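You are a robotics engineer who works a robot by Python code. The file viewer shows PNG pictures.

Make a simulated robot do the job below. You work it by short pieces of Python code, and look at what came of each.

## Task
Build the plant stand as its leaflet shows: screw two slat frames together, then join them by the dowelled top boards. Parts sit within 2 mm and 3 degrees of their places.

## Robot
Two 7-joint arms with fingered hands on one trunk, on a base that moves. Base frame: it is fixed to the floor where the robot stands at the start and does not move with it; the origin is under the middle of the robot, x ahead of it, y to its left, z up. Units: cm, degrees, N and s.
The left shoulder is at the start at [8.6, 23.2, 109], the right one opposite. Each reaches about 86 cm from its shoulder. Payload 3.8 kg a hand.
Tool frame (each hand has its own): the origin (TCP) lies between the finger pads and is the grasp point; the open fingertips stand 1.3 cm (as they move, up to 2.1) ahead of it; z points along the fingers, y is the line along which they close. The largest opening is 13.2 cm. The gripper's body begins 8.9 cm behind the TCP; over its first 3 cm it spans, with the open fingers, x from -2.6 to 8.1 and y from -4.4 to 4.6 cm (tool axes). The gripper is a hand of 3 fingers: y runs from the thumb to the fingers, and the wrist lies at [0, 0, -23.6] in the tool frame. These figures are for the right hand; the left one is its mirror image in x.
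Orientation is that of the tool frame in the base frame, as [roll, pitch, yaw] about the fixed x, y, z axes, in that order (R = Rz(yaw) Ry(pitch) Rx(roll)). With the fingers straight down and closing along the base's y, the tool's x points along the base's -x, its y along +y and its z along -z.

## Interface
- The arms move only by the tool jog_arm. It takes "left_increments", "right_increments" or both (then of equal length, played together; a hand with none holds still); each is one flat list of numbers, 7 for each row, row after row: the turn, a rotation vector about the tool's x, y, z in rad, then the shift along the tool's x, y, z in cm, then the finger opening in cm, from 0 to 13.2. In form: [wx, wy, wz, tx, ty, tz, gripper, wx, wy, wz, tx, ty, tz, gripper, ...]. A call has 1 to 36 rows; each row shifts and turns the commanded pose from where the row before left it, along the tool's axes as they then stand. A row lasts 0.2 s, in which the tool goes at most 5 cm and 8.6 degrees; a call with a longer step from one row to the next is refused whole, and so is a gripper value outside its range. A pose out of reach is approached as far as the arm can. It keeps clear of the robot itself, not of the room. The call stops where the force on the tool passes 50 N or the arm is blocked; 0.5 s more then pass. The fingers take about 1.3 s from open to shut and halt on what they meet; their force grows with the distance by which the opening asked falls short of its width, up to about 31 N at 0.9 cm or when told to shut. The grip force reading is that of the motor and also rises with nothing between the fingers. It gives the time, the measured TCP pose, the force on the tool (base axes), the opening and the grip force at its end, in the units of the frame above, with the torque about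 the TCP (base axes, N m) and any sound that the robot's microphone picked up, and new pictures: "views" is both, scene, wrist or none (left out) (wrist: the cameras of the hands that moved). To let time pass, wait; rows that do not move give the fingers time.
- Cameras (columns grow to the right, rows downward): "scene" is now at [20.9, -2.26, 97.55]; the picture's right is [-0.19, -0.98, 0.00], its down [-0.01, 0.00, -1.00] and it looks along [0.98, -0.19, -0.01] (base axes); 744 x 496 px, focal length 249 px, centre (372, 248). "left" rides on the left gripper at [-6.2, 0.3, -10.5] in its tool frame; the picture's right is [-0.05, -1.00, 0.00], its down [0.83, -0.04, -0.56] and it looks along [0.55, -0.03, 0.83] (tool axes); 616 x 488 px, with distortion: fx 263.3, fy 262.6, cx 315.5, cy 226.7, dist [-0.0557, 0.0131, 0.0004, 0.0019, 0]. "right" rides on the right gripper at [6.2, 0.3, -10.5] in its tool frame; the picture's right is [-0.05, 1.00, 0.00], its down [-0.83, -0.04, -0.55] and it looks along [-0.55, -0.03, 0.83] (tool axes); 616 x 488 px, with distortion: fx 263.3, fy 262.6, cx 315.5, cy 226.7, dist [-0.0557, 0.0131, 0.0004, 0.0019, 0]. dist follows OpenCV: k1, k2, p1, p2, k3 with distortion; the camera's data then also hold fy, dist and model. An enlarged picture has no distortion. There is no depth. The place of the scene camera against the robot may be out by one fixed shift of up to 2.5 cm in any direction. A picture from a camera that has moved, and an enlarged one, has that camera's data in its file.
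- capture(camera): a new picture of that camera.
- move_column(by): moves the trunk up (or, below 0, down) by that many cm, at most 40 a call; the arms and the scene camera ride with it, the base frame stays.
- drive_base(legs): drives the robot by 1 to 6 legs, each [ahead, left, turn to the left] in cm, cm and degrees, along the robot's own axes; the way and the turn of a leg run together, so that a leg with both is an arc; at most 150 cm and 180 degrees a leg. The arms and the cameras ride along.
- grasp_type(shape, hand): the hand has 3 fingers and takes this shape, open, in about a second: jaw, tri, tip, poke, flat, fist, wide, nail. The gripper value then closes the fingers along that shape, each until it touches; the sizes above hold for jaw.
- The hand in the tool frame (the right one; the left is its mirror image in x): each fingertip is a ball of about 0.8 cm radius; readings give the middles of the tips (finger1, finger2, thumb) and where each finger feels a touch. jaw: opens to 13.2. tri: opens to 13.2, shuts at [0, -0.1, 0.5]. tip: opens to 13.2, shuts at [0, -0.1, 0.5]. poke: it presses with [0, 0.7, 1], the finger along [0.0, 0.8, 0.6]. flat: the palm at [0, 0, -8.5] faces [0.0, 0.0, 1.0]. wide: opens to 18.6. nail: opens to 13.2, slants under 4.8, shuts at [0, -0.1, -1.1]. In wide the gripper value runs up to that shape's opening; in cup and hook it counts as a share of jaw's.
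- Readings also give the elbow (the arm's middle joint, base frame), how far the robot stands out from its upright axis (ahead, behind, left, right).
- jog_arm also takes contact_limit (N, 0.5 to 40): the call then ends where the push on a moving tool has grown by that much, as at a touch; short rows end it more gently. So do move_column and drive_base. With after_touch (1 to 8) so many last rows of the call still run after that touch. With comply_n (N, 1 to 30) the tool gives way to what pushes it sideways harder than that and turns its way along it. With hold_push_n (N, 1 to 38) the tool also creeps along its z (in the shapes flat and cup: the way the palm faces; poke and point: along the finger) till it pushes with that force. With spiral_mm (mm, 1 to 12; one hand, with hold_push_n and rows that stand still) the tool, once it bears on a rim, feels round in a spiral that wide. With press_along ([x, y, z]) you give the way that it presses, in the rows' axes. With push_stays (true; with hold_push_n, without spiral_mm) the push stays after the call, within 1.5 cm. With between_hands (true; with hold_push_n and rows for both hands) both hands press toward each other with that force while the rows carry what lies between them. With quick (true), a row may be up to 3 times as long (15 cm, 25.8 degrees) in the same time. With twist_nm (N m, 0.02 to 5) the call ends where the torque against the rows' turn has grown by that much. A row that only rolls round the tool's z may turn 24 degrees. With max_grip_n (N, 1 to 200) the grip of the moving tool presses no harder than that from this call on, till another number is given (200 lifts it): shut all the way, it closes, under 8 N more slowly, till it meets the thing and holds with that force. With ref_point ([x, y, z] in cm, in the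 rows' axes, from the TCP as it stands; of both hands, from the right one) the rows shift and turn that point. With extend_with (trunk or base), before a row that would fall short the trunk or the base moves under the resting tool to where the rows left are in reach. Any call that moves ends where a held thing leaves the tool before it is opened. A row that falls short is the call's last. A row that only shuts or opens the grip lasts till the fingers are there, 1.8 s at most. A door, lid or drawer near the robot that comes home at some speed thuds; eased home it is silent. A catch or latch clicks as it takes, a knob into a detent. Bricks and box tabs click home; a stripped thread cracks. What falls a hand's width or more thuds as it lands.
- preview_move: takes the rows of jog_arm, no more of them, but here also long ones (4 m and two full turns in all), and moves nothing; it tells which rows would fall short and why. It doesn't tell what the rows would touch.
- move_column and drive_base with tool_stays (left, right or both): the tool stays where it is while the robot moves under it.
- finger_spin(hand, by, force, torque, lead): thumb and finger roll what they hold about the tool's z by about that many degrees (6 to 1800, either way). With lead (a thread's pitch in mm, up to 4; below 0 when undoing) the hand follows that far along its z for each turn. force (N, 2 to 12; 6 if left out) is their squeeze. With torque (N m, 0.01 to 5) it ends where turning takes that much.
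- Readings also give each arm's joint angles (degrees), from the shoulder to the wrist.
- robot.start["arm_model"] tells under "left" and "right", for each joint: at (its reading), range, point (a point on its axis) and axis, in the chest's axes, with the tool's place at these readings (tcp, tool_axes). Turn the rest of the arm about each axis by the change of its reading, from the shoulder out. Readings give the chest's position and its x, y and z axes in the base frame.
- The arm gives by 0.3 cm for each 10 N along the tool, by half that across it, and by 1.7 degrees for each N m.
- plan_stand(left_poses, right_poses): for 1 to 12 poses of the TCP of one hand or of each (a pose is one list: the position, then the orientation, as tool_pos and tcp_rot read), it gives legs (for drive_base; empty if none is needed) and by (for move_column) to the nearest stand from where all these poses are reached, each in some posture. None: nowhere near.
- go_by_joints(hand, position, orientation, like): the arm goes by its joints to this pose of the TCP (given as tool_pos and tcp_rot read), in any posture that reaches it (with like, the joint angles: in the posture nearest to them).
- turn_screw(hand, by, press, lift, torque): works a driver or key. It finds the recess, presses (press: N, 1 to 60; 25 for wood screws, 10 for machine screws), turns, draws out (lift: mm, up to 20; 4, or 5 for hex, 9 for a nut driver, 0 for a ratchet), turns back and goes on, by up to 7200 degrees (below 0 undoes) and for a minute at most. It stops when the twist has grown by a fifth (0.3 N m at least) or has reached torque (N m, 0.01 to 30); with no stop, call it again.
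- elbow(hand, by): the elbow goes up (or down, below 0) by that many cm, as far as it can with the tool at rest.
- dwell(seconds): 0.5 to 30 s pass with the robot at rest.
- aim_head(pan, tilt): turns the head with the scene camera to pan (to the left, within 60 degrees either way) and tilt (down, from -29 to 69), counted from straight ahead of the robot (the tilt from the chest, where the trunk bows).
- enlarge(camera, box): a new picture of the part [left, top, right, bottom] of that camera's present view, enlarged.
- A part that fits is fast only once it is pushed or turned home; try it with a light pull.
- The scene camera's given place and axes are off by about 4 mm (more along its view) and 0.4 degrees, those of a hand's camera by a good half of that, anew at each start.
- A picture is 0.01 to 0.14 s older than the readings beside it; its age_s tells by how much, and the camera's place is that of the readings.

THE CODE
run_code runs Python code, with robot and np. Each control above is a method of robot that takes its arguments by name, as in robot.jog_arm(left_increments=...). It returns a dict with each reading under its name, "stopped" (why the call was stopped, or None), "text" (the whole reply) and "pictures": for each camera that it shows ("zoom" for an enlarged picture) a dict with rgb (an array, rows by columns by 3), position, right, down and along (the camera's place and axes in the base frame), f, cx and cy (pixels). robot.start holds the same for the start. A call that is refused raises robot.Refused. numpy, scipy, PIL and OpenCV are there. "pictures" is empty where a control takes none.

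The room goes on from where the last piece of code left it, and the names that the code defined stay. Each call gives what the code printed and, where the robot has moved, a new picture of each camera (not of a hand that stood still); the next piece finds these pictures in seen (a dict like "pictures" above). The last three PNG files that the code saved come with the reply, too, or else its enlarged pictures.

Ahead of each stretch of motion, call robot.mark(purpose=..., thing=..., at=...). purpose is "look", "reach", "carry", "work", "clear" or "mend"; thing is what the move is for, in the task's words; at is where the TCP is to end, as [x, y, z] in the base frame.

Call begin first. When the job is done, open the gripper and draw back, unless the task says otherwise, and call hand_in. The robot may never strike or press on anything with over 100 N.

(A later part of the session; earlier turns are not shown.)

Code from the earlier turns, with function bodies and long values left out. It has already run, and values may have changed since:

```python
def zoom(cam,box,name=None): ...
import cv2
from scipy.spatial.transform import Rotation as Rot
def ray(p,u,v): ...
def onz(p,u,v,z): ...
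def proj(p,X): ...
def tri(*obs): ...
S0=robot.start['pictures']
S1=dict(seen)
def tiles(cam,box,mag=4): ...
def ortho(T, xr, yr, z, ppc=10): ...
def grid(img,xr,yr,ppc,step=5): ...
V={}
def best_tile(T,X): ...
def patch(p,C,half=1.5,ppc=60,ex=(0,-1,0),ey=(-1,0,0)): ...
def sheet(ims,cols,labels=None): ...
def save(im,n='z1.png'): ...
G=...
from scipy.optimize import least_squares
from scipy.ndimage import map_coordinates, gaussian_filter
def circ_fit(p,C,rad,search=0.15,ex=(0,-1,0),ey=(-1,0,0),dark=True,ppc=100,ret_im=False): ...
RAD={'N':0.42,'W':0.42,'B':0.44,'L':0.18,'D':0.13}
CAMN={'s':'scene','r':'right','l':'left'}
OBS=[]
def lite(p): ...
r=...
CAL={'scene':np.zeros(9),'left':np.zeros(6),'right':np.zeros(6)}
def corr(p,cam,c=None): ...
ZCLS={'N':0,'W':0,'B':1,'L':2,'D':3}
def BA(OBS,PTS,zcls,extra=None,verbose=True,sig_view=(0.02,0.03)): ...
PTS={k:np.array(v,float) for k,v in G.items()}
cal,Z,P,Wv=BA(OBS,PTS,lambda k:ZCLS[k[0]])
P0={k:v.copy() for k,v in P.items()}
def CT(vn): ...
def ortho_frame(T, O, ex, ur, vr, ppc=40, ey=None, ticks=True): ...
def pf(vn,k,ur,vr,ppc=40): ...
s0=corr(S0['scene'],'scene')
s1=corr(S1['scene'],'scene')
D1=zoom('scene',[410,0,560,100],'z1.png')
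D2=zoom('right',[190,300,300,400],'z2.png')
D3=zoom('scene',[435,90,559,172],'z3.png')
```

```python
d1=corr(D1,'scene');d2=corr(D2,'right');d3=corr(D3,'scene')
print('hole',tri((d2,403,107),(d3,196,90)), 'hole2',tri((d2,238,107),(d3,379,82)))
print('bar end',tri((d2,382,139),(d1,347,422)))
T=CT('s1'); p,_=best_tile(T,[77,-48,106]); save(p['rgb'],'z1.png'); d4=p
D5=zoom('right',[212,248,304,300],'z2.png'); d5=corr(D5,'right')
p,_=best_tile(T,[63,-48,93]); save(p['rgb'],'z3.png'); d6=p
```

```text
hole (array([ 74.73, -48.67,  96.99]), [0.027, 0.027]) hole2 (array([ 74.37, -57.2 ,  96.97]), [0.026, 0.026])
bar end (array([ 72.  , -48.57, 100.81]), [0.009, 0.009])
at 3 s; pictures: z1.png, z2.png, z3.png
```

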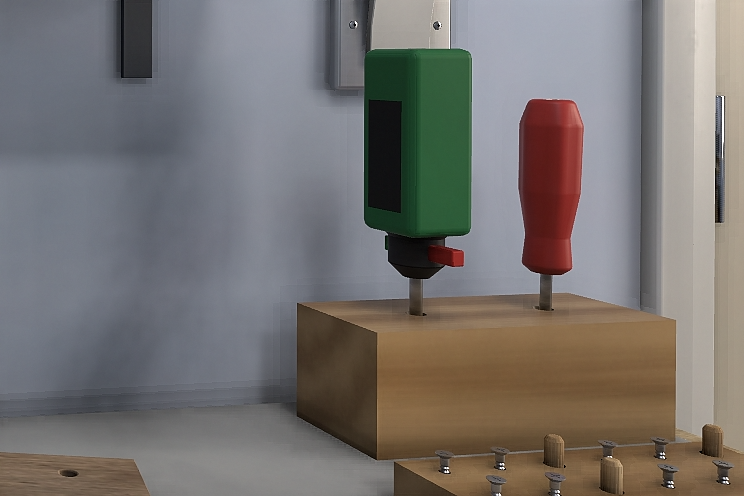

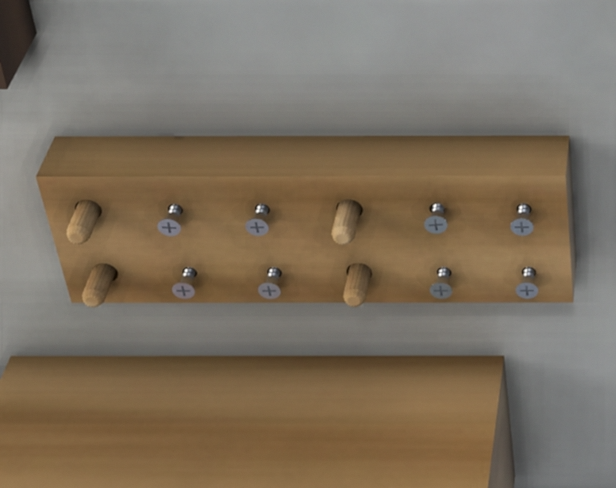

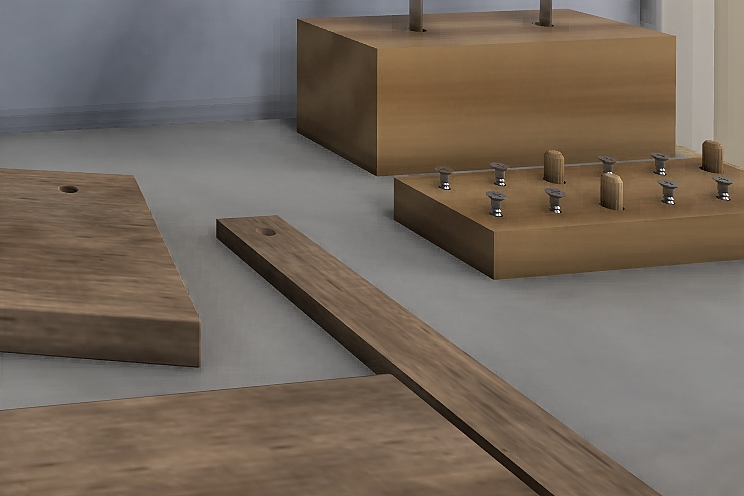

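```python
SC={}
for k,a,b,c in [('f0',(522,227),(240,292),(496,194)),('f1',(436,225),(320,285),(555,191)),('f3',(257,227),(468,271),(668,183)),('f4',(169,227),(538,265),(724,179)),
              ('b0',(527,290),(183,272),(444,169)),('b1',(441,290),(258,267),(499,165)),('b3',(269,290),(402,254),(607,159)),('b4',(183,290),(471,248),(659,156)),
              ('f2',(343,237),(400,262),(611,176)),('f5',(78,236),(613,243),None),('b2',(354,299),(336,243),(554,152)),('b5',(92,299),(544,227),(712,142))]:
    o=[(d5,*a),(d3,*b)]+([(d6,*c)] if c else [])
    X,e=tri(*o);SC[k]=X;print(k,X,e)
print('block',tri((d5,568,177),(d3,226,337),(d6,494,231)),tri((d5,573,302),(d3,114,295),(d6,394,177)),tri((d5,38,177),(d3,668,293)))
print('holder',tri((d3,130,107),(d6,377,48)),tri((d3,24,86),(d6,297,19)),tri((d3,551,86),(d6,676,35)))
# driver: top mark and side/front ortho views
o,d=ray(d2,341,434); print('top', o+d*(74.73-o[0])/d[0])
e=np.array([np.cos(np.radians(-2.5)),np.sin(np.radians(-2.5)),0]); f=np.cross([0,0,1],e)
a=ortho_frame([d1],np.array([74.73,-48.67,97])+f*1.6,e*-1,(-5,5),(-1,19),35,ey=(0,0,1))
b=ortho_frame([d4],np.array([74.73,-48.67,97])+f*1.6,e*-1,(-5,5),(-1,19),35,ey=(0,0,1))
c=ortho_frame([d2],np.array([74.73,-48.67,97])-e*2.4,f*-1,(-5,5),(-1,19),35,ey=(0,0,1))
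dd=ortho_frame([d4],np.array([74.73,-48.67,97])-e*2.4,f*-1,(-5,5),(-1,19),35,ey=(0,0,1))
save(np.hstack([a,b,c,dd]))
```

```text
f0 [ 62.24 -41.38  92.99] [0.01, 0.03, 0.035]
f1 [ 61.97 -44.28  93.01] [0.023, 0.015, 0.015]
f3 [ 61.8  -50.35  92.98] [0.016, 0.002, 0.018]
f4 [ 61.65 -53.34  92.99] [0.02, 0.028, 0.04]
b0 [ 65.21 -41.52  92.98] [0.013, 0.013, 0.006]
b1 [ 65.1  -44.52  92.95] [0.013, 0.034, 0.028]
b3 [ 64.82 -50.51  92.95] [0.011, 0.01, 0.003]
b4 [ 64.69 -53.51  92.94] [0.008, 0.024, 0.022]
f2 [ 61.95 -47.36  93.46] [0.017, 0.024, 0.009]
f5 [ 61.47 -56.26  93.48] [0.007, 0.007]
b2 [ 64.85 -47.43  93.5 ] [0.002, 0.009, 0.01]
b5 [ 64.48 -56.51  93.46] [0.018, 0.009, 0.027]
block (array([ 60.75, -39.77,  92.14]), [0.073, 0.045, 0.031]) (array([ 66.75, -40.11,  92.09]), [0.037, 0.038, 0.002]) (array([ 59.94, -57.68,  92.11]), [0.048, 0.048])
holder (array([ 71.78, -43.44,  96.96]), [0.004, 0.004]) (array([ 78.69, -43.73,  96.91]), [0.018, 0.018]) (array([ 70.93, -62.47,  96.95]), [0.016, 0.016])
top [ 74.73 -48.57 112.58]
at 3 s; pictures: z1.png
```

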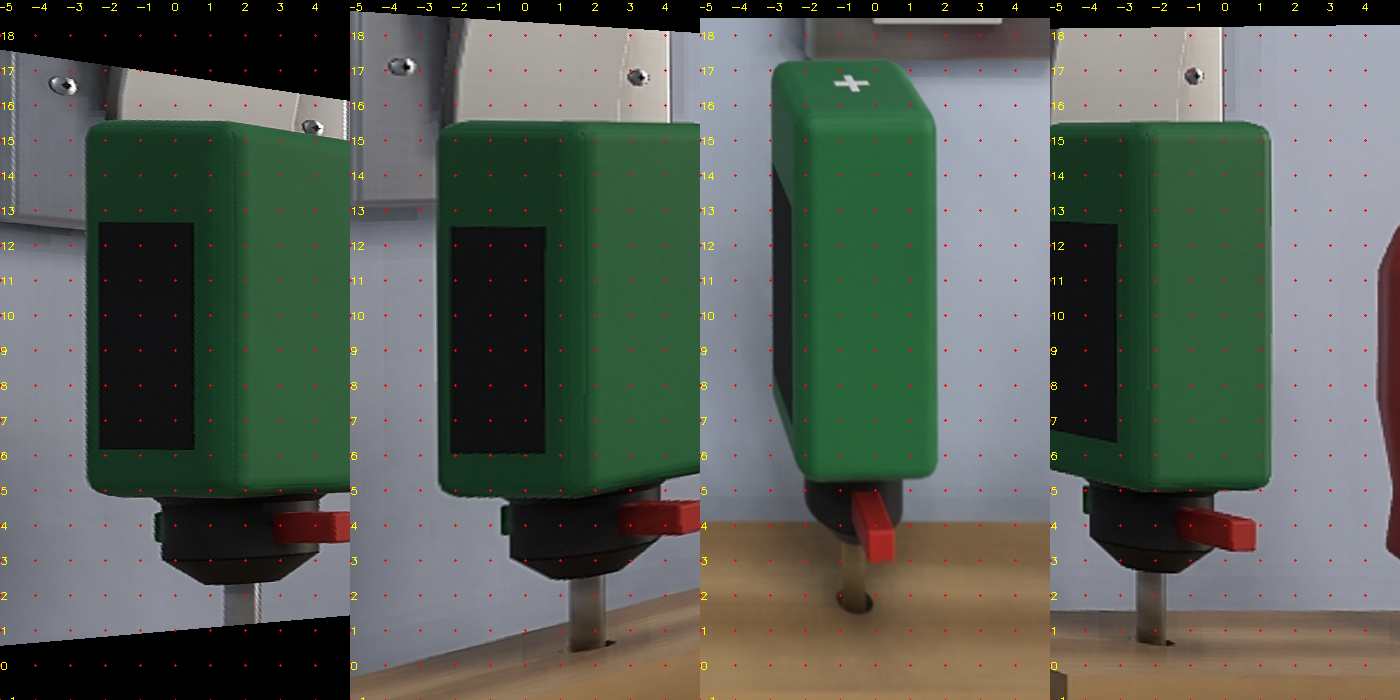

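```python
import datetime; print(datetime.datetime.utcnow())
AM=robot.start['arm_model']
def rpy(r): return Rot.from_euler('xyz',r,degrees=True).as_matrix()
def torpy(R): return Rot.from_matrix(R).as_euler('xyz',degrees=True)
def rv(ax,deg): 
    ax=np.array(ax,float); return Rot.from_rotvec(ax/np.linalg.norm(ax)*np.radians(deg)).as_matrix()
def _rod(a,t):
    K=np.array([[0,-a[2],a[1]],[a[2],0,-a[0]],[-a[1],a[0],0]]); return np.eye(3)+np.sin(t)*K+(1-np.cos(t))*K@K
def fk(h,q,chest):
    m=AM[h]; cp,cR=chest; R=cR.copy(); t=cp.copy(); pts=[];axs=[]
    for i in range(7):
        a=np.array(m['axis'][i]);a=a/np.linalg.norm(a); p=np.array(m['point'][i])
        pts.append(R@p+t);axs.append(R@a)
        Ri=_rod(a,np.radians(q[i]-m['at'][i])); t=t+R@(p-Ri@p); R=R@Ri
    return R@np.array(m['tcp'])+t, R@np.array(m['tool_axes']).T, np.array(pts),np.array(axs)
def chest_of(r): return np.array(r['chest position'],float),np.array(r['chest axes'],float).T
LAST=r
for h in ('left','right'):
    p,R,pts,_=fk(h,r[h+'_joint angles'],chest_of(r)); print(p,torpy(R),r[h+'_tool_pos'],pts[3],r[h+'_elbow']); print(pts)
    print('upper',np.linalg.norm(pts[3]-pts[1]),'fore',np.linalg.norm(pts[5]-pts[3]))
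def ik(h,p,R,chest,q0,iters=80):
    lo,hi=np.array(AM[h]['range']).T; q=np.array(q0,float); mid=(lo+hi)/2
    for it in range(iters):
        pp,RR,pts,axs=fk(h,q,chest)
        e=np.concatenate([p-pp,20*Rot.from_matrix(R@RR.T).as_rotvec()])
        if np.linalg.norm(e)<0.02: break
        J=np.vstack([np.cross(axs,pp-pts).T,20*axs.T])
        e=e*min(1,8/np.linalg.norm(e))
        free=np.ones(7)
        for _ in range(3):
            Jf=J*free; dq=np.degrees(Jf.T@np.linalg.solve(Jf@Jf.T+2*np.eye(6),e))
            bad=((q+dq>hi)&(q>=hi-1e-6))|((q+dq<lo)&(q<=lo+1e-6))
            if not bad.any(): break
            free[bad]=0
        q=np.clip(q+dq,lo,hi)
    return q,np.linalg.norm(e),pts
r2=corr(seen['right'],'right')
print('feet',onz(r2,372,22,3),onz(r2,422,20,3),onz(r2,400,5,8),onz(r2,465,5,8))
print('table base',onz(r2,250,89,0),onz(r2,465,88,0))
z=zoom('right',[330,0,530,160],'z1.png'); z=zoom('left',[200,140,440,430],'z2.png')
```

```text
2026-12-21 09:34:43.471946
Traceback (most recent call last):
  File "code19", line 19, in <module>
    p,R,pts,_=fk(h,r[h+'_joint angles'],chest_of(r)); print(p,torpy(R),r[h+'_tool_pos'],pts[3],r[h+'_elbow']); print(pts)
                   ~^^^^^^^^^^^^^^^^^^^
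IndexError: invalid index to scalar variable.
at 3 s; pictures: none, as the robot has not moved
```

```python
c=robot.capture(camera='right'); print(c.keys()); 
LAST={'left_joint angles':[115.7, 35.8, -60.8, 74.3, -72.1, 111.9, -20.0],'right_joint angles':[21.3, 143.8, 7.3, 105.4, -32.5, 94.6, 111.0],'chest position':[-1.78, 0.05, 118.29],'chest axes':[[0.9923, 0.0, -0.1235], [0.0, 1.0, 0.0], [0.1235, 0.0, 0.9923]],
'left_tool_pos':[43.96, 1.75, 121.92],'left_tcp_rot':[-180.0, 0.1, -179.8],'right_tool_pos':[28.02, -33.9, 125.62],'right_tcp_rot':[180.0, -0.1, -179.9],'left_grip_width':13.17,'right_grip_width':13.18}
for h in ('left','right'):
    p,R,pts,_=fk(h,LAST[h+'_joint angles'],chest_of(LAST)); print(p,torpy(R),LAST[h+'_tool_pos']); print(pts)
    print('upper',np.linalg.norm(pts[3]-pts[1]),'fore',np.linalg.norm(pts[5]-pts[3]))
def ik(h,p,R,chest,q0,iters=80):
    lo,hi=np.array(AM[h]['range']).T; q=np.array(q0,float); mid=(lo+hi)/2
    for it in range(iters):
        pp,RR,pts,axs=fk(h,q,chest)
        e=np.concatenate([p-pp,20*Rot.from_matrix(R@RR.T).as_rotvec()])
        E=np.linalg.norm(e)
        if E<0.02: break
        J=np.vstack([np.cross(axs,pp-pts).T,20*axs.T])
        e=e*min(1,8/E)
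        free=np.ones(7)
        for _ in range(3):
            Jf=J*free; dq=np.degrees(Jf.T@np.linalg.solve(Jf@Jf.T+2*np.eye(6),e))
            bad=((q+dq>hi)&(q>=hi-1e-6))|((q+dq<lo)&(q<=lo+1e-6))
            if not bad.any(): break
            free[bad]=0
        q=np.clip(q+dq,lo,hi)
    return q,E,pts
r2=corr(seen['right'],'right')
print('feet',onz(r2,372,22,3),onz(r2,422,20,3),onz(r2,400,5,8),onz(r2,465,5,8))
print('table base',onz(r2,250,89,0),onz(r2,465,88,0))
z=zoom('right',[330,0,530,160],'z1.png'); z=zoom('left',[200,140,440,430],'z2.png')
```

```text
dict_keys(['stopped', 'text', 'taken', 'pictures'])
[ 43.9    1.89 122.  ] [-179.89    0.16 -179.9 ] [43.96, 1.75, 121.92]
[[  0.2   17.44 118.04]
 [  2.37  23.48 120.59]
 [ 11.15  25.25 124.24]
 [ 31.85  26.56 133.6 ]
 [ 37.4   19.56 138.03]
 [ 43.84   1.94 145.63]
 [ 43.85   1.93 140.13]]
upper 32.37197419690972 fore 29.909268817964
[ 27.87 -33.86 125.63] [ 179.96   -0.05 -179.86] [28.02, -33.9, 125.62]
[[  0.2  -17.34 118.04]
 [  0.95 -24.2  118.08]
 [ -0.21 -30.03 125.71]
 [ -0.16 -43.02 144.4 ]
 [  9.08 -41.15 147.64]
 [ 27.89 -33.88 149.26]
 [ 27.89 -33.88 143.76]]
upper 32.37676790930122 fore 29.90473918445987
feet [ 10.43 -10.22   3.  ] [10.51 10.19  3.  ] [ 5.86 -0.65  8.  ] [ 6.69 24.47  8.  ]
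table base [ 33.02 -65.13   0.  ] [37.1  35.54  0.  ]
at 3 s; pictures: z1.png, z2.png
```

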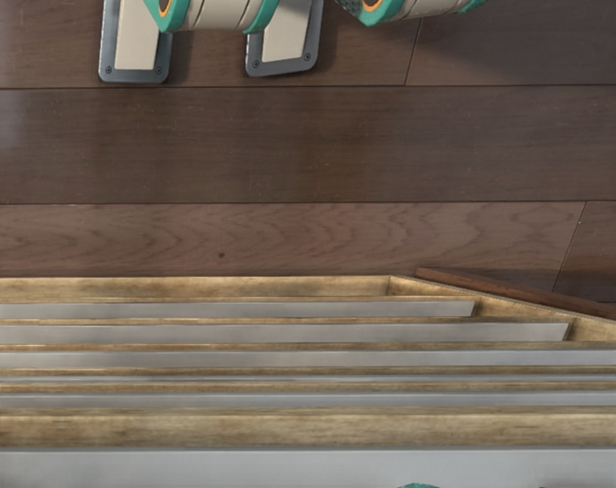

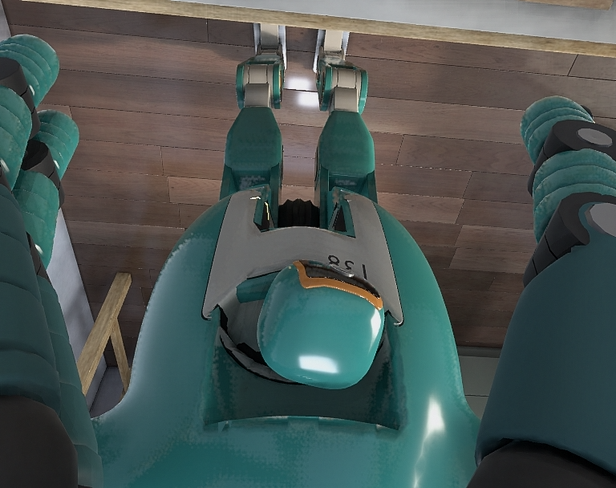

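```python
def T(*a,**k):
    try:
        r=robot.plan_stand(**k); print(a,{x:r[x] for x in r if x not in('pictures','text','stopped')}, r['text'][:300])
    except robot.Refused as e: print('refused',e)
dn=[180,0,177.5]
T('driver',right_poses=[[74.7,-48.7,105.5]+dn,[74.7,-48.7,115]+dn])
T('driver+screws',right_poses=[[74.7,-48.7,105.5]+dn,[74.7,-48.7,115]+dn,[65,-41,108]+dn,[41,-58,110]+dn,[41,-34,110]+dn,[53,-34,110]+dn])
T('all',right_poses=[[74.7,-48.7,105.5]+dn,[74.7,-48.7,115]+dn,[41,-58,110]+dn,[41,-34,110]+dn,[46,-58,92]+dn],left_poses=[[58.5,2,91.3]+dn,[47,-46,94]+dn,[53,-31,91.3]+dn])
```

```text
('driver',) {'legs': [[22.5, -22.5, 0.0], [0.0, 0.0, 15.0]], 'by': 0.0} legs: [[22.5, -22.5, 0.0], [0.0, 0.0, 15.0]]
by: 0.0
('driver+screws',) {'legs': [[22.5, -15.0, 0.0]], 'by': 0.0} legs: [[22.5, -15.0, 0.0]]
by: 0.0
('all',) {'legs': [[15.0, -37.5, 0.0], [0.0, 0.0, 15.0]], 'by': 0.0} legs: [[15.0, -37.5, 0.0], [0.0, 0.0, 15.0]]
by: 0.0
at 3 s; pictures: scene
```

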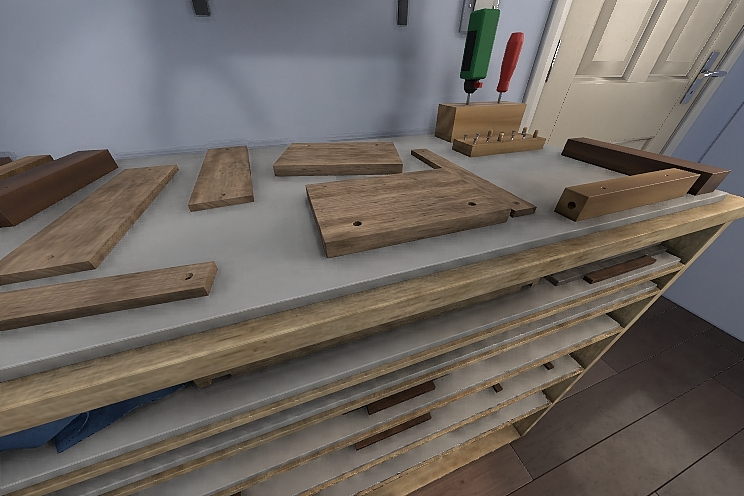

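```python
E1=zoom('right',[260,375,363,457],'z1.png')
a=cv2.resize(S1['scene']['rgb'][175:235,490:560],None,fx=8,fy=8,interpolation=cv2.INTER_CUBIC)
b=cv2.resize(S0['scene']['rgb'][105:165,480:550],None,fx=8,fy=8,interpolation=cv2.INTER_CUBIC)
save(np.hstack([a,b]),'z2.png')
```

```text
at 3 s; pictures: z1.png, z2.png
```

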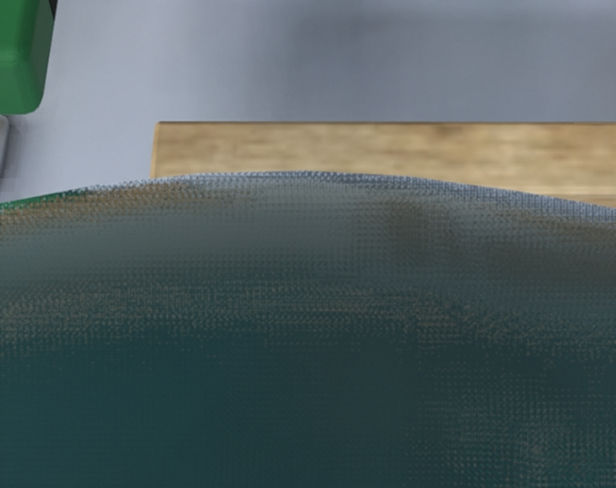

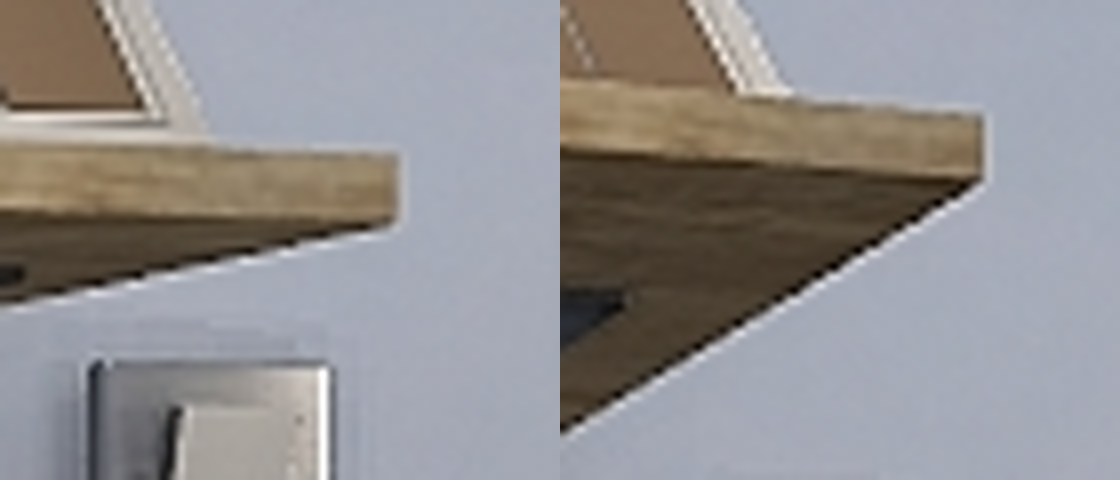

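```python
e1=corr(E1,'right')
A1=(s1,490+399/8,175+222/8);A0=(s0,480+(986-560)/8,105+182/8)
print(tri((e1,159,122),A1,A0))
print(tri((s1,490+400/8,175+153/8),(s0,480+(986-560)/8,105+116/8)))
X,_=tri((e1,159,122),A1,A0)
print(onz(e1,610,123,X[2]), onz(s1,258,193,X[2]), onz(s0,260,105,X[2]), onz(s0,480+(560-560)/8,105+432/8,X[2]))
```

```text
(array([ 61.54, -39.96, 119.22]), [0.046, 0.002, 0.044])
(array([ 61.66, -40.1 , 120.76]), [0.006, 0.006])
[ 62.18 -28.55 119.22] [ 62.78   6.55 119.22] [ 63.5    6.78 119.22] [ 77.93 -40.57 119.22]
at 3 s; pictures: none, as the robot has not moved
```

```python
ST=dict(LAST); GR={'left':13.2,'right':13.2}
def upd(r):
    for k,v in r.items():
        if k not in('pictures',): ST[k]=v
    return r
def pose(h): return np.array(ST[h+'_tool_pos'],float),rpy(ST[h+'_tcp_rot'])
def Rd(psi): return rpy([180,0,psi])
def rotang(Ra,Rb): return np.degrees(np.linalg.norm(Rot.from_matrix(Ra.T@Rb).as_rotvec()))
def W(p=None,R=None,g=None,v=20,w=38,t=0): return dict(p=None if p is None else np.array(p,float),R=R,g=g,v=v,w=w,t=t)
def plan(h,wps,start=None,smooth=0.5,g0=None):
    p,R=start if start else pose(h); g=GR[h] if g0 is None else g0; K=[(0,p,R,g)]; t=0
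    for w in wps:
        p2=p if w['p'] is None else w['p']; R2=R if w['R'] is None else w['R']; g=g if w['g'] is None else w['g']
        t+=max(np.linalg.norm(p2-p)/w['v'],rotang(R,R2)/w['w'],w['t'],1e-3); K.append((t,p2,R2,g)); p,R=p2,R2
    n=max(1,int(np.ceil((t+smooth)/0.2-1e-6))); sc=(n*0.2-smooth)/t
    ts=np.array([k[0] for k in K])*sc
    def at(t):
        t=min(max(t,0),ts[-1]); i=min(max(np.searchsorted(ts,t,side='right'),1),len(ts)-1); a=(t-ts[i-1])/(ts[i]-ts[i-1])
        return K[i-1][1]*(1-a)+K[i][1]*a, K[i-1][2]@Rot.from_rotvec(a*Rot.from_matrix(K[i-1][2].T@K[i][2]).as_rotvec()).as_matrix(),K[i][3]
    out=[(K[0][1],K[0][2],K[0][3])]
    for j in range(1,n+1):
        S=[at(j*0.2-s) for s in np.linspace(0,smooth,9)]
        out.append((np.mean([s[0] for s in S],0),Rot.from_matrix([s[1] for s in S]).mean().as_matrix(),S[6][2] if j<n else K[-1][3]))
    return out
def rows(tr):
    o=[]
    for (p,R,_),(p2,R2,g) in zip(tr[:-1],tr[1:]):
        o.append(list(Rot.from_matrix(R.T@R2).as_rotvec())+list(R.T@(p2-p))+[g])
    return o
def flat(rs): return [round(float(x),5) for r_ in rs for x in r_]
def brief(r,hs=('left','right')):
    s='t=%.1f stopped=%s'%(r['time_s'],r['stopped'])
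    for h in hs: s+='\n %s pos %s rot %s F %s T %s w %.2f gf %.1f q %s elb %s'%(h,r[h+'_tool_pos'],r[h+'_tcp_rot'],r[h+'_force'],r[h+'_wrist_torque'],r[h+'_grip_width'],r[h+'_grasp_force'],r[h+'_joint angles'],r[h+'_elbow'])
    known=('time_s','left_','right_','trunk travel','robot x','stands out','chest ','head pan')
    ex=[l for l in r['text'].split('\n') if not l.startswith(known)]+[l for l in r['text'].split('\n') if l.startswith(('left_','right_')) and not any(l.split(':')[0].endswith(e) for e in('tool_pos','tcp_rot','force','wrist_torque','grip_width','shape','fingertips','joint angles','elbow'))]
    print(s+('\n  '+'\n  '.join(ex) if ex else ''))
def play(trs,show=True,**kw):
    RS={h:rows(t) for h,t in trs.items()}; n=max(len(v) for v in RS.values())
    for h in RS: RS[h]+=[[0]*6+[RS[h][-1][6]]]*(n-len(RS[h]))
    nch=int(np.ceil(n/36)); cuts=[round(i*n/nch) for i in range(nch+1)]
    for a,b in zip(cuts[:-1],cuts[1:]):
        r=upd(robot.jog_arm(**{h+'_increments':flat(RS[h][a:b]) for h in RS},**kw))
        for h in RS: GR[h]=RS[h][b-1][6]
        if r['stopped']: break
    if show:
        brief(r,tuple(trs))
        for h,t in trs.items():
            p,R=pose(h); print('  %s err'%h,p-t[-1][0],'%.2f deg'%rotang(R,t[-1][1]))
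    return r
def go(left=None,right=None,smooth=0.5,**kw):
    return play({h:plan(h,w,smooth=smooth) for h,w in(('left',left),('right',right)) if w},**kw)
def prev(left=None,right=None,shift=(0,0,0),full=False):
    a={}
    for h,wps in(('left',left),('right',right)):
        if not wps: continue
        p,R=pose(h); tr=[(p,R,GR[h])]
        for w in wps:
            p=p if w['p'] is None else w['p']-np.array(shift); R=R if w['R'] is None else w['R']; tr.append((p,R,GR[h]))
        a[h]=rows(tr)
    n=max(len(v) for v in a.values())
    for h in a: a[h]+=[[0]*6+[GR[h]]]*(n-len(a[h]))
    try:
        r=robot.preview_move(**{h+'_increments':flat(v) for h,v in a.items()}); print(r['text'])
        return r
    except robot.Refused as e: print('refused',e)
sh=(13.5,-21,0)
r=prev(right=[W([45.5,-58.5,104],Rd(176)),W([45.5,-58.5,92]),W([45.5,-58.5,98]),W(None,Rd(266)),W([45,-59.5,98],Rd(357)),W([45,-59.5,92]),W([45,-59.5,100]),W([37.5,-44,100],Rd(268)),W([37.5,-44,92]),W([45,-37,97],Rd(357)),W([45,-37,92]),W([50,-48,117],Rd(270)),W([74.7,-48.7,117]),W([74.7,-48.7,106]),W([74.7,-48.7,114])],shift=sh)
print({k:v for k,v in r.items() if k!='text'})
r=prev(left=[W([60,14,104],Rd(177)),W([60,14,91]),W([55,10,100]),W([47,-25,101],Rd(240)),W([39,-48,100],Rd(267)),W([39,-48,94]),W([51,-48,94])],shift=sh)
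```

```text
right hand would fall short: row 10, 11, 12, 13, 14, 15 (row 10: joint 1, 2 at its end (1 is at the shoulder); short by 2.1 cm and 16.0 degrees; another posture of the arm reaches the last pose; with extend_with the robot looks for a place from which the rows are in reach)
right fingertips at the last pose, as now bent (base frame): [[53.7, -29.0, 113.7], [53.7, -26.6, 113.7], [68.6, -27.8, 113.8]]
{'stopped': None, 'right hand would fall short': 'row 10, 11, 12, 13, 14, 15 (row 10: joint 1, 2 at its end (1 is at the shoulder); short by 2.1 cm and 16.0 degrees; another posture of the arm reaches the last pose; with extend_with the robot looks for a place from which the rows are in reach)', 'right fingertips at the last pose, as now bent (base frame)': [[53.7, -29.0, 113.7], [53.7, -26.6, 113.7], [68.6, -27.8, 113.8]], 'pictures': {}}
left hand would fall short: row 5, 6, 7 (row 5: the arm would meet the other arm; short by 5.5 cm and 6.0 degrees; another posture of the arm reaches the last pose; with extend_with the robot looks for a place from which the rows are in reach)
left fingertips at the last pose, as now bent (base frame): [[30.0, -25.3, 93.6], [29.9, -27.7, 93.6], [44.8, -27.3, 93.7]]
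at 3 s; pictures: scene
```

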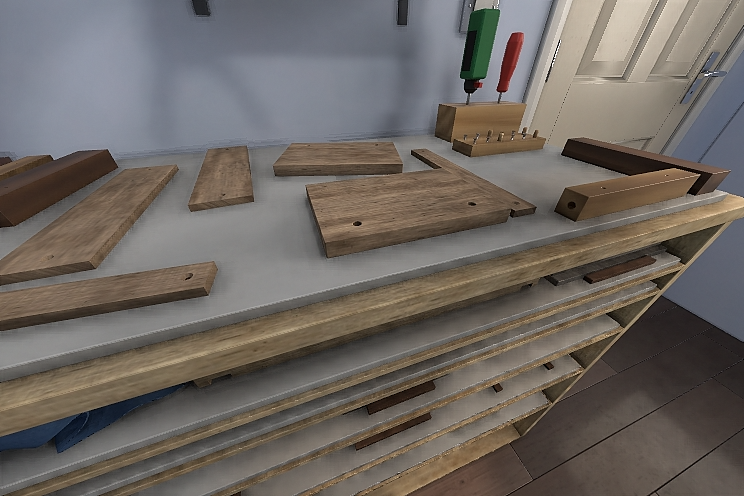

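```python
CH0=chest_of(LAST)
def chest_at(bx,by,yaw=0): 
    Rz=rv([0,0,1],yaw); return (Rz@CH0[0]+np.array([bx,by,0]),Rz@CH0[1])
rng=np.random.default_rng(0)
def ikall(h,p,R,ch,n=25):
    lo,hi=np.array(AM[h]['range']).T; S=[]
    for i in range(n):
        q,e,pts=ik(h,np.array(p,float),R,ch,lo+(hi-lo)*(0.15+0.7*rng.random(7)),60)
        if e<0.1: S.append((np.min(np.minimum(q-lo,hi-q)),q,pts[3]))
    S.sort(key=lambda s:-s[0]); return S
ch=chest_at(13.5,-21)
for nm,p,psi in [('DA',[45.5,-58.5,92],176),('DA2',[45.5,-59.5,92],357),('LA2',[45,-37,92],357),('drv',[74.7,-48.7,113],177),('scr',[39,-36.5,110],270)]:
    print(nm)
    for m,q,e in ikall('right',p,Rd(psi),ch)[:4]: print('  %.0f'%m,q.round(0),e.round(0))
for nm,p,psi in [('W2',[60,14,91],177),('W2b',[39,-48,94],267)]:
    print(nm)
    for m,q,e in ikall('left',p,Rd(psi),ch)[:4]: print('  %.0f'%m,q.round(0),e.round(0))
```

```text
DA
  19 [ 22.  85. -16. 125. -95.  91. 137.] [ 22. -77. 115.]
  19 [ 23.  86. -18. 125.  86. -89. -43.] [ 22. -77. 116.]
  19 [ 25.  89. -22. 125. -93.  87. 137.] [ 22. -77. 118.]
  18 [ 33.  94. -32. 126.  89. -81. -42.] [ 22. -77. 120.]
DA2
  20 [ 22.  88. -18. 124. -93.  87. -46.] [ 21. -77. 117.]
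  20 [ 23.  90. -20. 124.  88. -85. 134.] [ 21. -77. 118.]
  19 [ 40.  98. -43. 125.  91. -75. 134.] [ 22. -76. 123.]
  18 [ 17.  80.  -8. 124.  82. -97. 133.] [ 21. -76. 112.]
LA2
  12 [ 65.  58. -57. 132. -99.  96.  -2.] [ 39. -66. 113.]
  11 [ 77.  63. -71. 133. -96.  86.  -1.] [ 40. -66. 118.]
  6 [  54.   51.  -43.  132. -103.  109.   -5.] [ 38. -65. 107.]
  4 [  53.   49.  -42.  132. -104.  111.   -6.] [ 38. -64. 106.]
drv
  21 [ 117.   42. -115.   33.  131.  -94.  -78.] [ 45. -51. 133.]
  18 [ 114.   43. -104.   33.  -59.   97.  104.] [ 45. -52. 132.]
  15 [ 111.   43.  -91.   33.  110. -100.  -74.] [ 46. -52. 130.]
  14 [110.  44. -88.  33. -73. 101. 106.] [ 46. -53. 130.]
scr
  7 [ 87.  62. -40. 137. -63. 107.  99.] [ 41. -65. 124.]
  7 [ 87.  62. -40. 137. -63. 106.  99.] [ 41. -65. 124.]
  6 [104.  72. -61. 138. 119. -92. -88.] [ 37. -66. 131.]
  6 [134.  75. -97. 138. -56.  75.  81.] [ 32. -65. 140.]
W2
  34 [ 70.  75. -67.  96. -90.  81. -56.] [ 35.  29. 119.]
  30 [ 65.  73. -60.  96.  87. -85. 124.] [ 34.  29. 117.]
  28 [ 106.   74. -119.   96.  -72.   59.  -60.] [ 37.  26. 129.]
  23 [ 57.  70. -47.  96. -98.  92. -57.] [ 34.  29. 114.]
W2b
  11 [126. -12. -94.  65. -60.  68.  91.] [ 38. -20. 128.]
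  10 [113. -13. -81.  64. -80.  80.  95.] [ 40. -19. 122.]
  10 [ 132.  -13. -100.   65.  -50.   63.   87.] [ 37. -21. 130.]
  10 [ 133.  -13. -102.   64.  132.  -62.  -94.] [ 36. -21. 130.]
at 3 s; pictures: none, as the robot has not moved
```

```python
im=ortho(CT('r2'),(30,70),(-68,-22),90.0,22); save(grid(im,(30,70),(-68,-22),22,2),'z1.png')
ch=chest_at(7,-28)
for m,q,e in ikall('right',[45.4,-58.6,104],Rd(176),ch,40)[:8]: print('  %.0f'%m,q.round(0),e.round(0))
robot.mark(purpose='reach',thing='dark leg of frame 1',at=[35,-62,125.6])
r=upd(robot.drive_base(legs=[[6.9,-28.1,0.1]])); print(r['text'])
```

```text
27 [ 92.  88. -74. 117. -75.  88. 144.] [ 24. -79. 128.]
  27 [100.  88. -84. 117. 106. -85. -37.] [ 24. -79. 130.]
  25 [ 86.  87. -67. 117. -76.  90. 144.] [ 24. -80. 127.]
  21 [ 133.   85. -126.  117.  -66.   71.  137.] [ 23. -76. 136.]
  20 [ 77.  85. -55. 117. -78.  95. 145.] [ 25. -80. 124.]
  13 [-50. 134.  60. 108. 117. -74. -45.] [ 22. -76. 134.]
  12 [-54. 133.  65. 108. 115. -76. -44.] [ 22. -76. 134.]
  9 [-57. 133.  68. 108. 114. -77. -44.] [ 22. -76. 133.]
time_s: 6.5
left_tool_pos: [50.53, -26.28, 122.02]
left_tcp_rot: [-179.9, 0.1, -179.9]
left_force: [0.4, -0.7, -0.2]
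left_wrist_torque: [0.0, 0.0, -0.03]
left_grip_width: 13.17
left_grasp_force: 0.2
left_shape: jaw
left_fingertips: [[-1.17, 7.37, 0.5], [1.23, 7.46, 0.55], [0.03, -7.53, 0.39]]
left_joint angles: [115.7, 35.7, -60.9, 74.3, -72.1, 111.9, -20.0]
left_elbow: [38.54, -1.4, 133.72]
right_tool_pos: [34.47, -61.96, 125.7]
right_tcp_rot: [180.0, 0.0, 179.8]
right_force: [0.3, 0.4, 0.0]
right_wrist_torque: [0.01, 0.02, -0.01]
right_grip_width: 13.18
right_grasp_force: 0.2
right_shape: jaw
right_fingertips: [[1.23, 7.42, 0.45], [-1.2, 7.41, 0.49], [-0.02, -7.47, 0.35]]
right_joint angles: [21.4, 143.8, 7.3, 105.4, -32.5, 94.7, 111.1]
right_elbow: [6.53, -71.22, 144.31]
trunk travel left (down, up): [-48.1, 0.0]
robot x, y, heading: [6.83, -27.77, 0.0]
stands out: [52.6, 28.0, 33.7, 50.6]
chest position: [4.95, -27.98, 118.24]
chest axes: [[0.9923, -0.0024, -0.1236], [0.0024, 1.0, -0.0004], [0.1236, 0.0001, 0.9923]]
head pan, tilt: [-21.9, 36.0]
at 6 s; pictures: scene, right, left, z1.png
```

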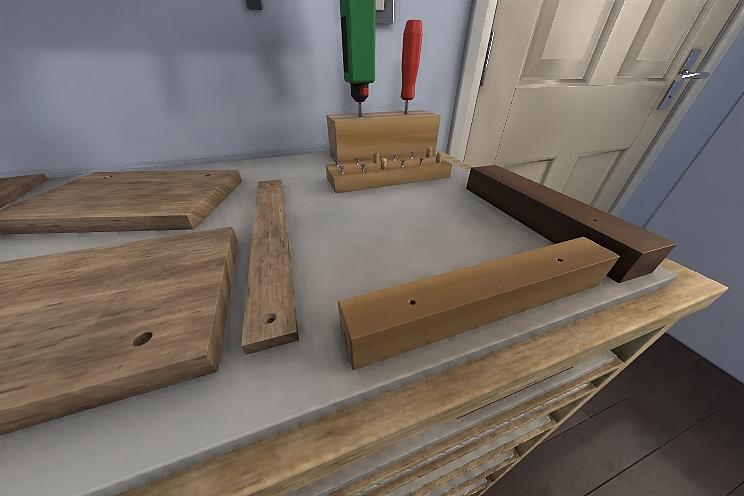

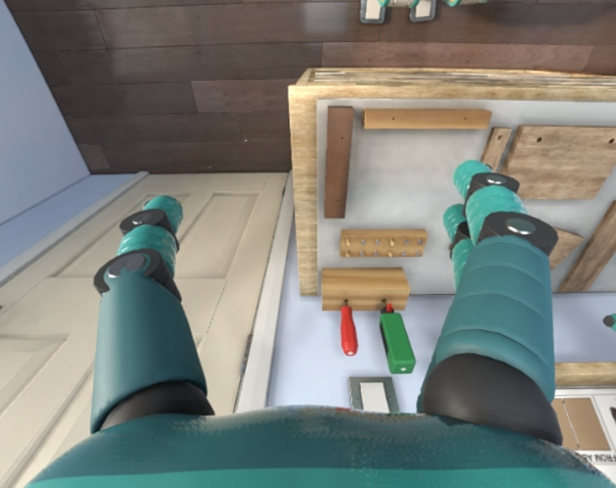

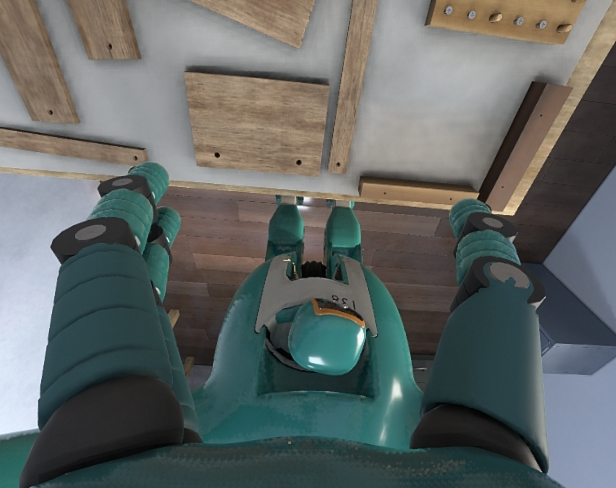

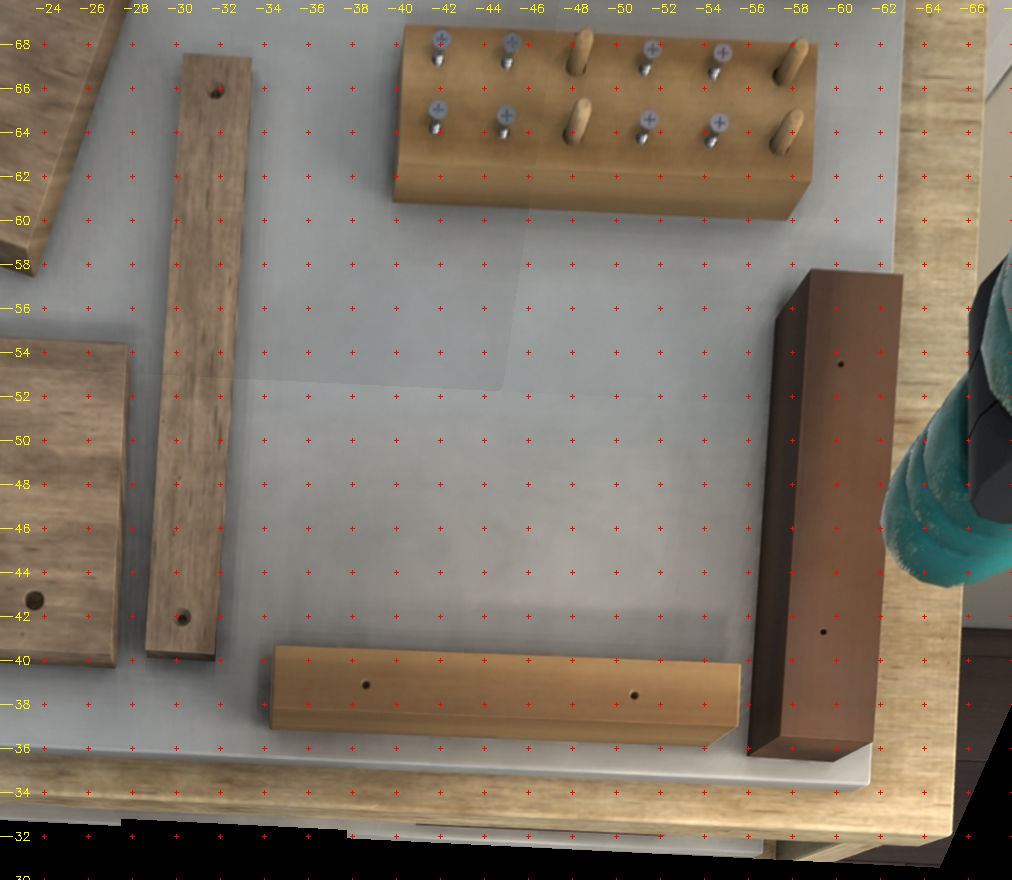

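```python
PTS={k:v.copy() for k,v in P0.items()}
for k,v in SC.items():
    if k[1] in '0134': PTS['S'+k]=v.copy()
RAD['S']=0.39; ZCLS['S']=4
def zoom_at(cam,X,mag=6,base=None):
    base=base or robot.capture(camera=cam)['pictures'][cam]
    w,h=(744,496) if cam=='scene' else (616,488)
    q=corr(base,cam)
    if (np.array(X)-q['position'])@q['along']<=0: return None
    u,v=proj(q,X)[0]
    if not(3<u<w-3 and 3<v<h-3): return None
    tw,th=w/mag,h/mag; x=min(max(u-tw/2,0),w-tw); y=min(max(v-th/2,0),h-th)
    return zoom(cam,[float(x),float(y),float(x+tw),float(y+th)])
VID=[10]
def sight(cam,ids,search=0.25,pts=None):
    pts=pts or PTS; VID[0]+=1; view='%s%d'%(cam[0],VID[0]); base=robot.capture(camera=cam)['pictures'][cam]; out=[]; zs=[]
    for k in ids:
        C=pts[k]; z=None
        for zz in zs:
            if best_tile([corr(zz,cam)],C)[1]>90: z=zz
        if z is None:
            z=zoom_at(cam,C,base=base)
            if z is None: continue
            zs.append(z)
        q=corr(z,cam)
        X,r_,s,im=circ_fit(q,C,RAD[k[0]],search,dark=k[0] in 'BLD')
        out.append(dict(cam=cam,view=view,p=lite(z),uv=proj(q,X)[0],id=k,X=X,r=r_,sc=s,im=im,d=X-C))
    return out
def showobs(O,name='z1.png'):
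    save(sheet([o['im'] for o in O],10,['%d %s %s'%(i,o['id'],o['view']) for i,o in enumerate(O)]),name)
    print(' | '.join('%d %s %s %.2f %.2f'%(i,o['id'],o['view'],o['d'][0],o['d'][1]) for i,o in enumerate(O)))
scr=['Sf0','Sf1','Sf3','Sf4','Sb0','Sb1','Sb3','Sb4']
O=sight('scene',['N1a','N1b','B1b','B2b','LAa','LAb','DAa','DAb'],0.5)+sight('right',['N1a','B1a','B1b','LAa','LAb','DAa','DAb']+scr,0.4)+sight('left',['N1a','B1a','B1b','N2a','W2a','W1a','LAa','LAb','DAa','DAb']+scr,0.4)
showobs(O)
```

```text
0 N1a s11 -0.01 0.02 | 1 N1b s11 0.00 0.01 | 2 B1b s11 -0.02 0.02 | 3 B2b s11 0.04 0.02 | 4 LAa s11 -0.03 0.02 | 5 LAb s11 -0.03 0.02 | 6 DAa s11 -0.03 -0.04 | 7 DAb s11 -0.02 -0.01 | 8 N1a r12 0.02 0.18 | 9 B1a r12 0.02 0.23 | 10 B1b r12 0.02 0.18 | 11 LAa r12 0.00 0.09 | 12 LAb r12 -0.01 0.05 | 13 DAa r12 -0.02 0.05 | 14 DAb r12 0.02 0.05 | 15 Sf0 r12 -0.41 -0.38 | 16 Sf1 r12 -0.41 -0.30 | 17 Sf3 r12 0.03 0.04 | 18 Sf4 r12 -0.37 -0.18 | 19 Sb0 r12 -0.41 -0.22 | 20 Sb1 r12 0.06 0.09 | 21 Sb3 r12 -0.34 -0.07 | 22 Sb4 r12 0.05 0.08 | 23 N1a l13 0.12 0.00 | 24 B1a l13 0.07 -0.06 | 25 B1b l13 0.11 -0.02 | 26 N2a l13 0.04 -0.08 | 27 W2a l13 0.00 -0.07 | 28 W1a l13 0.02 0.00 | 29 LAa l13 0.17 -0.00 | 30 LAb l13 0.20 0.02 | 31 DAa l13 0.19 0.01 | 32 DAb l13 0.19 0.00 | 33 Sf0 l13 0.12 -0.02 | 34 Sf1 l13 0.15 -0.02 | 35 Sf3 l13 0.16 -0.05 | 36 Sf4 l13 0.18 -0.05
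at 6 s; pictures: z1.png
```

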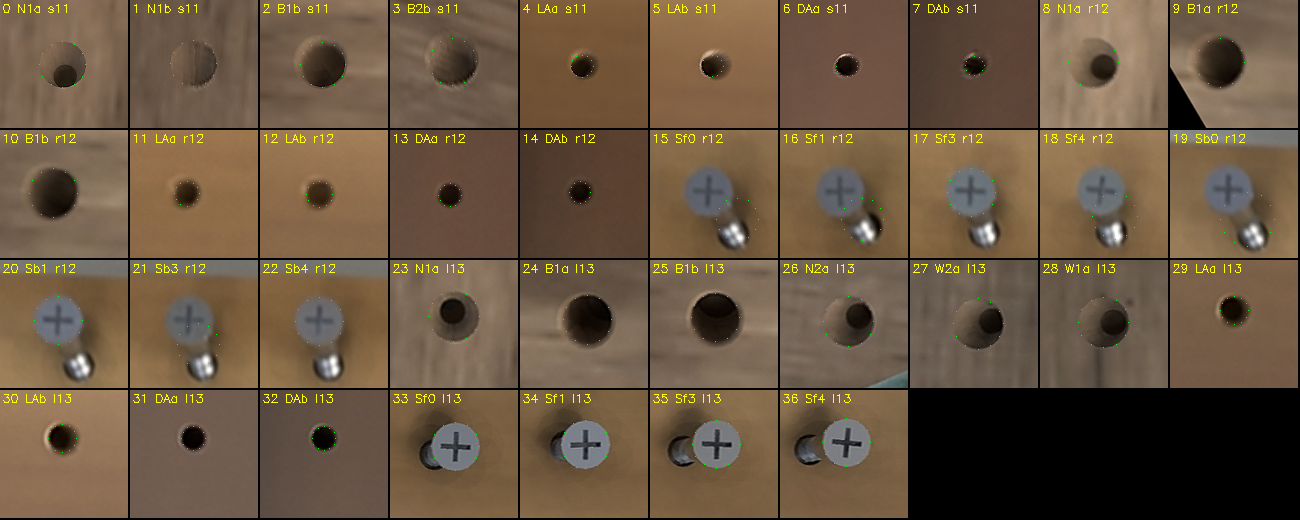

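```python
def circ_fit(p,C,rad,search=0.15,ex=(0,-1,0),ey=(-1,0,0),dark=True,ppc=100,chan=None):
    half=rad+search+0.25
    im=patch(p,C,half,ppc,ex,ey); f=im.astype(float)
    g=gaussian_filter(f.mean(2) if chan is None else f@np.array(chan,float),1.2); n=g.shape[0]; c0=(n-1)/2
    th=np.linspace(0,2*np.pi,72,endpoint=False); cs,sn=np.cos(th),np.sin(th)
    def score(dx,dy,r):
        dx=np.asarray(dx)[...,None];dy=np.asarray(dy)[...,None]
        a=map_coordinates(g,[c0+dy+(r+2)*sn,c0+dx+(r+2)*cs],order=1,mode='nearest'); b=map_coordinates(g,[c0+dy+(r-2)*sn,c0+dx+(r-2)*cs],order=1,mode='nearest')
        d=a-b
        return (np.sign(d)*np.sqrt(np.abs(d))).mean(-1) if dark else np.sqrt(np.abs(d)).mean(-1)
    s=np.arange(-search*ppc,search*ppc+.1,1.0 if search<0.3 else 1.5); DX,DY=np.meshgrid(s,s); best=(-1e9,)
    for r in rad*ppc*np.array([.88,.94,1,1.06,1.12]):
        sc=score(DX,DY,r); i=np.unravel_index(sc.argmax(),sc.shape)
        if sc[i]>best[0]: best=(sc[i],DX[i],DY[i],r)
    _,dx,dy,r=best
    s=np.arange(-1.25,1.26,.25);DX,DY=np.meshgrid(s+dx,s+dy);sc=score(DX,DY,r);i=np.unravel_index(sc.argmax(),sc.shape);dx,dy=DX[i],DY[i]
    X=np.array(C,float)+dx/ppc*np.array(ex)+dy/ppc*np.array(ey)
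    v=cv2.resize(im,(128,128),interpolation=cv2.INTER_CUBIC); k=128/n
    for t in th[::4]: cv2.circle(v,(int(round((c0+dx+.5+r*np.cos(t))*k-.5)),int(round((c0+dy+.5+r*np.sin(t))*k-.5))),0,(0,255,0),1)
    return X,r/ppc,sc[i],v
def sight(cam,ids,search=0.25,pts=None):
    pts=pts or PTS; VID[0]+=1; view='%s%d'%(cam[0],VID[0]); base=robot.capture(camera=cam)['pictures'][cam]; out=[]; zs=[]
    for k in ids:
        C=pts[k]; z=None
        for zz in zs:
            if best_tile([corr(zz,cam)],C)[1]>110: z=zz
        if z is None:
            z=zoom_at(cam,C,base=base)
            if z is None: continue
            zs.append(z)
        q=corr(z,cam)
        X,r_,s,im=circ_fit(q,C,RAD[k[0]],search,dark=k[0] in 'BLDS',chan=(1,0,-1) if k[0]=='S' else None)
        out.append(dict(cam=cam,view=view,p=lite(z),uv=proj(q,X)[0],id=k,X=X,r=r_,sc=s,im=im,d=X-C))
    return out
O2=sight('right',scr,0.2)
for o in O2: o['view']='r12'
OBS+=[o for i,o in enumerate(O) if not 15<=i<=22]+O2
for k in scr:
    q=corr(D5,'right'); X,r_,s,im=circ_fit(q,PTS[k],0.39,0.12,chan=(1,0,-1)); OBS.append(dict(cam='right',view='r2',p=lite(D5),uv=proj(q,X)[0],id=k))
showobs(O2)
zc=lambda k:ZCLS.get(k[0]) if k[0]!='S' else None
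cal,Z,P,Wv=BA(OBS,PTS,zc); CAL.update(cal); PTS.update(P)
for k in sorted(P): print(k,P[k], round(np.linalg.norm(P[k]-P[k[:-1]+'a']),3) if k[-1]=='b' else '',end=' | ')
print({k:v.round(2) for k,v in Wv.items()})
```

```text
0 Sf0 r12 0.03 0.09 | 1 Sf1 r12 0.04 0.06 | 2 Sf3 r12 0.04 0.05 | 3 Sf4 r12 0.05 0.05 | 4 Sb0 r12 0.07 0.09 | 5 Sb1 r12 0.06 0.09 | 6 Sb3 r12 0.07 0.08 | 7 Sb4 r12 0.06 0.08
scene [-0.1  -0.56  0.8  -0.02 -0.04 -0.06  1.06 -0.27 -0.4 ] sd [0.25 0.09 0.06 0.04 0.05 0.03 0.16 0.26 0.18]
left [ 0.06 -0.06  0.26 -0.1  -0.19 -0.01] sd [0.11 0.13 0.15 0.1  0.05 0.05]
right [ 0.06  0.05 -0.3  -0.01 -0.17 -0.12] sd [0.11 0.13 0.15 0.07 0.05 0.05]
Z [90.94 91.79 93.01 93.03 93.5  93.5 ] [ 0.15  0.15  0.16  0.16 10.   10.  ]
res []
B1a [ 42.56 -10.96  91.79]  | B1b [ 41.91 -23.95  91.79] 13.003 | B2a [ 73.53 -11.85  91.8 ]  | B2b [ 69.29 -24.1   91.8 ] 12.961 | DAa [ 40.01 -57.79  93.03]  | DAb [ 51.42 -58.54  93.03] 11.435 | DBa [62.67 23.29 93.03]  | DBb [73.97 21.67 93.03] 11.416 | LAa [ 37.76 -38.32  93.01]  | LAb [ 37.32 -49.74  93.01] 11.432 | LBa [62.47 28.68 93.01]  | LBb [73.9  28.15 93.01] 11.44 | N1a [ 41.55 -30.35  90.94]  | N1b [ 65.09 -31.84  90.93] 23.583 | N2a [41.28  3.25 90.94]  | N2b [44.19 26.69 90.94] 23.613 | Sb0 [ 65.22 -41.54  93.07]  | Sb1 [ 65.1  -44.54  93.06]  | Sb3 [ 64.84 -50.52  93.05]  | Sb4 [ 64.69 -53.52  93.05]  | Sf0 [ 62.23 -41.4   93.07]  | Sf1 [ 61.99 -44.3   93.07]  | Sf3 [ 61.82 -50.38  93.06]  | Sf4 [ 61.69 -53.36  93.06]  | W1a [56.92  1.96 90.94]  | W1b [80.45  2.6  90.94] 23.535 | W2a [48.21 14.52 90.94]  | W2b [71.75 13.37 90.94] 23.569 | {'l13': array([-0.01,  0.02, -0.  , -0.04, -0.03,  0.04]), 'l2': array([ 0.01, -0.02,  0.  ,  0.03,  0.02, -0.04]), 'r12': array([-0.01,  0.  ,  0.01, -0.01, -0.03, -0.02]), 'r2':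 array([ 0.01,  0.  , -0.01,  0.01,  0.02,  0.01]), 's1': array([-0.  , -0.  , -0.  ,  0.01,  0.01,  0.01]), 's11': array([-0.01, -0.  ,  0.01, -0.  , -0.01,  0.  ]), 's2': array([ 0.01,  0.  , -0.  , -0.01, -0.  , -0.01])}
at 6 s; pictures: z1.png
```

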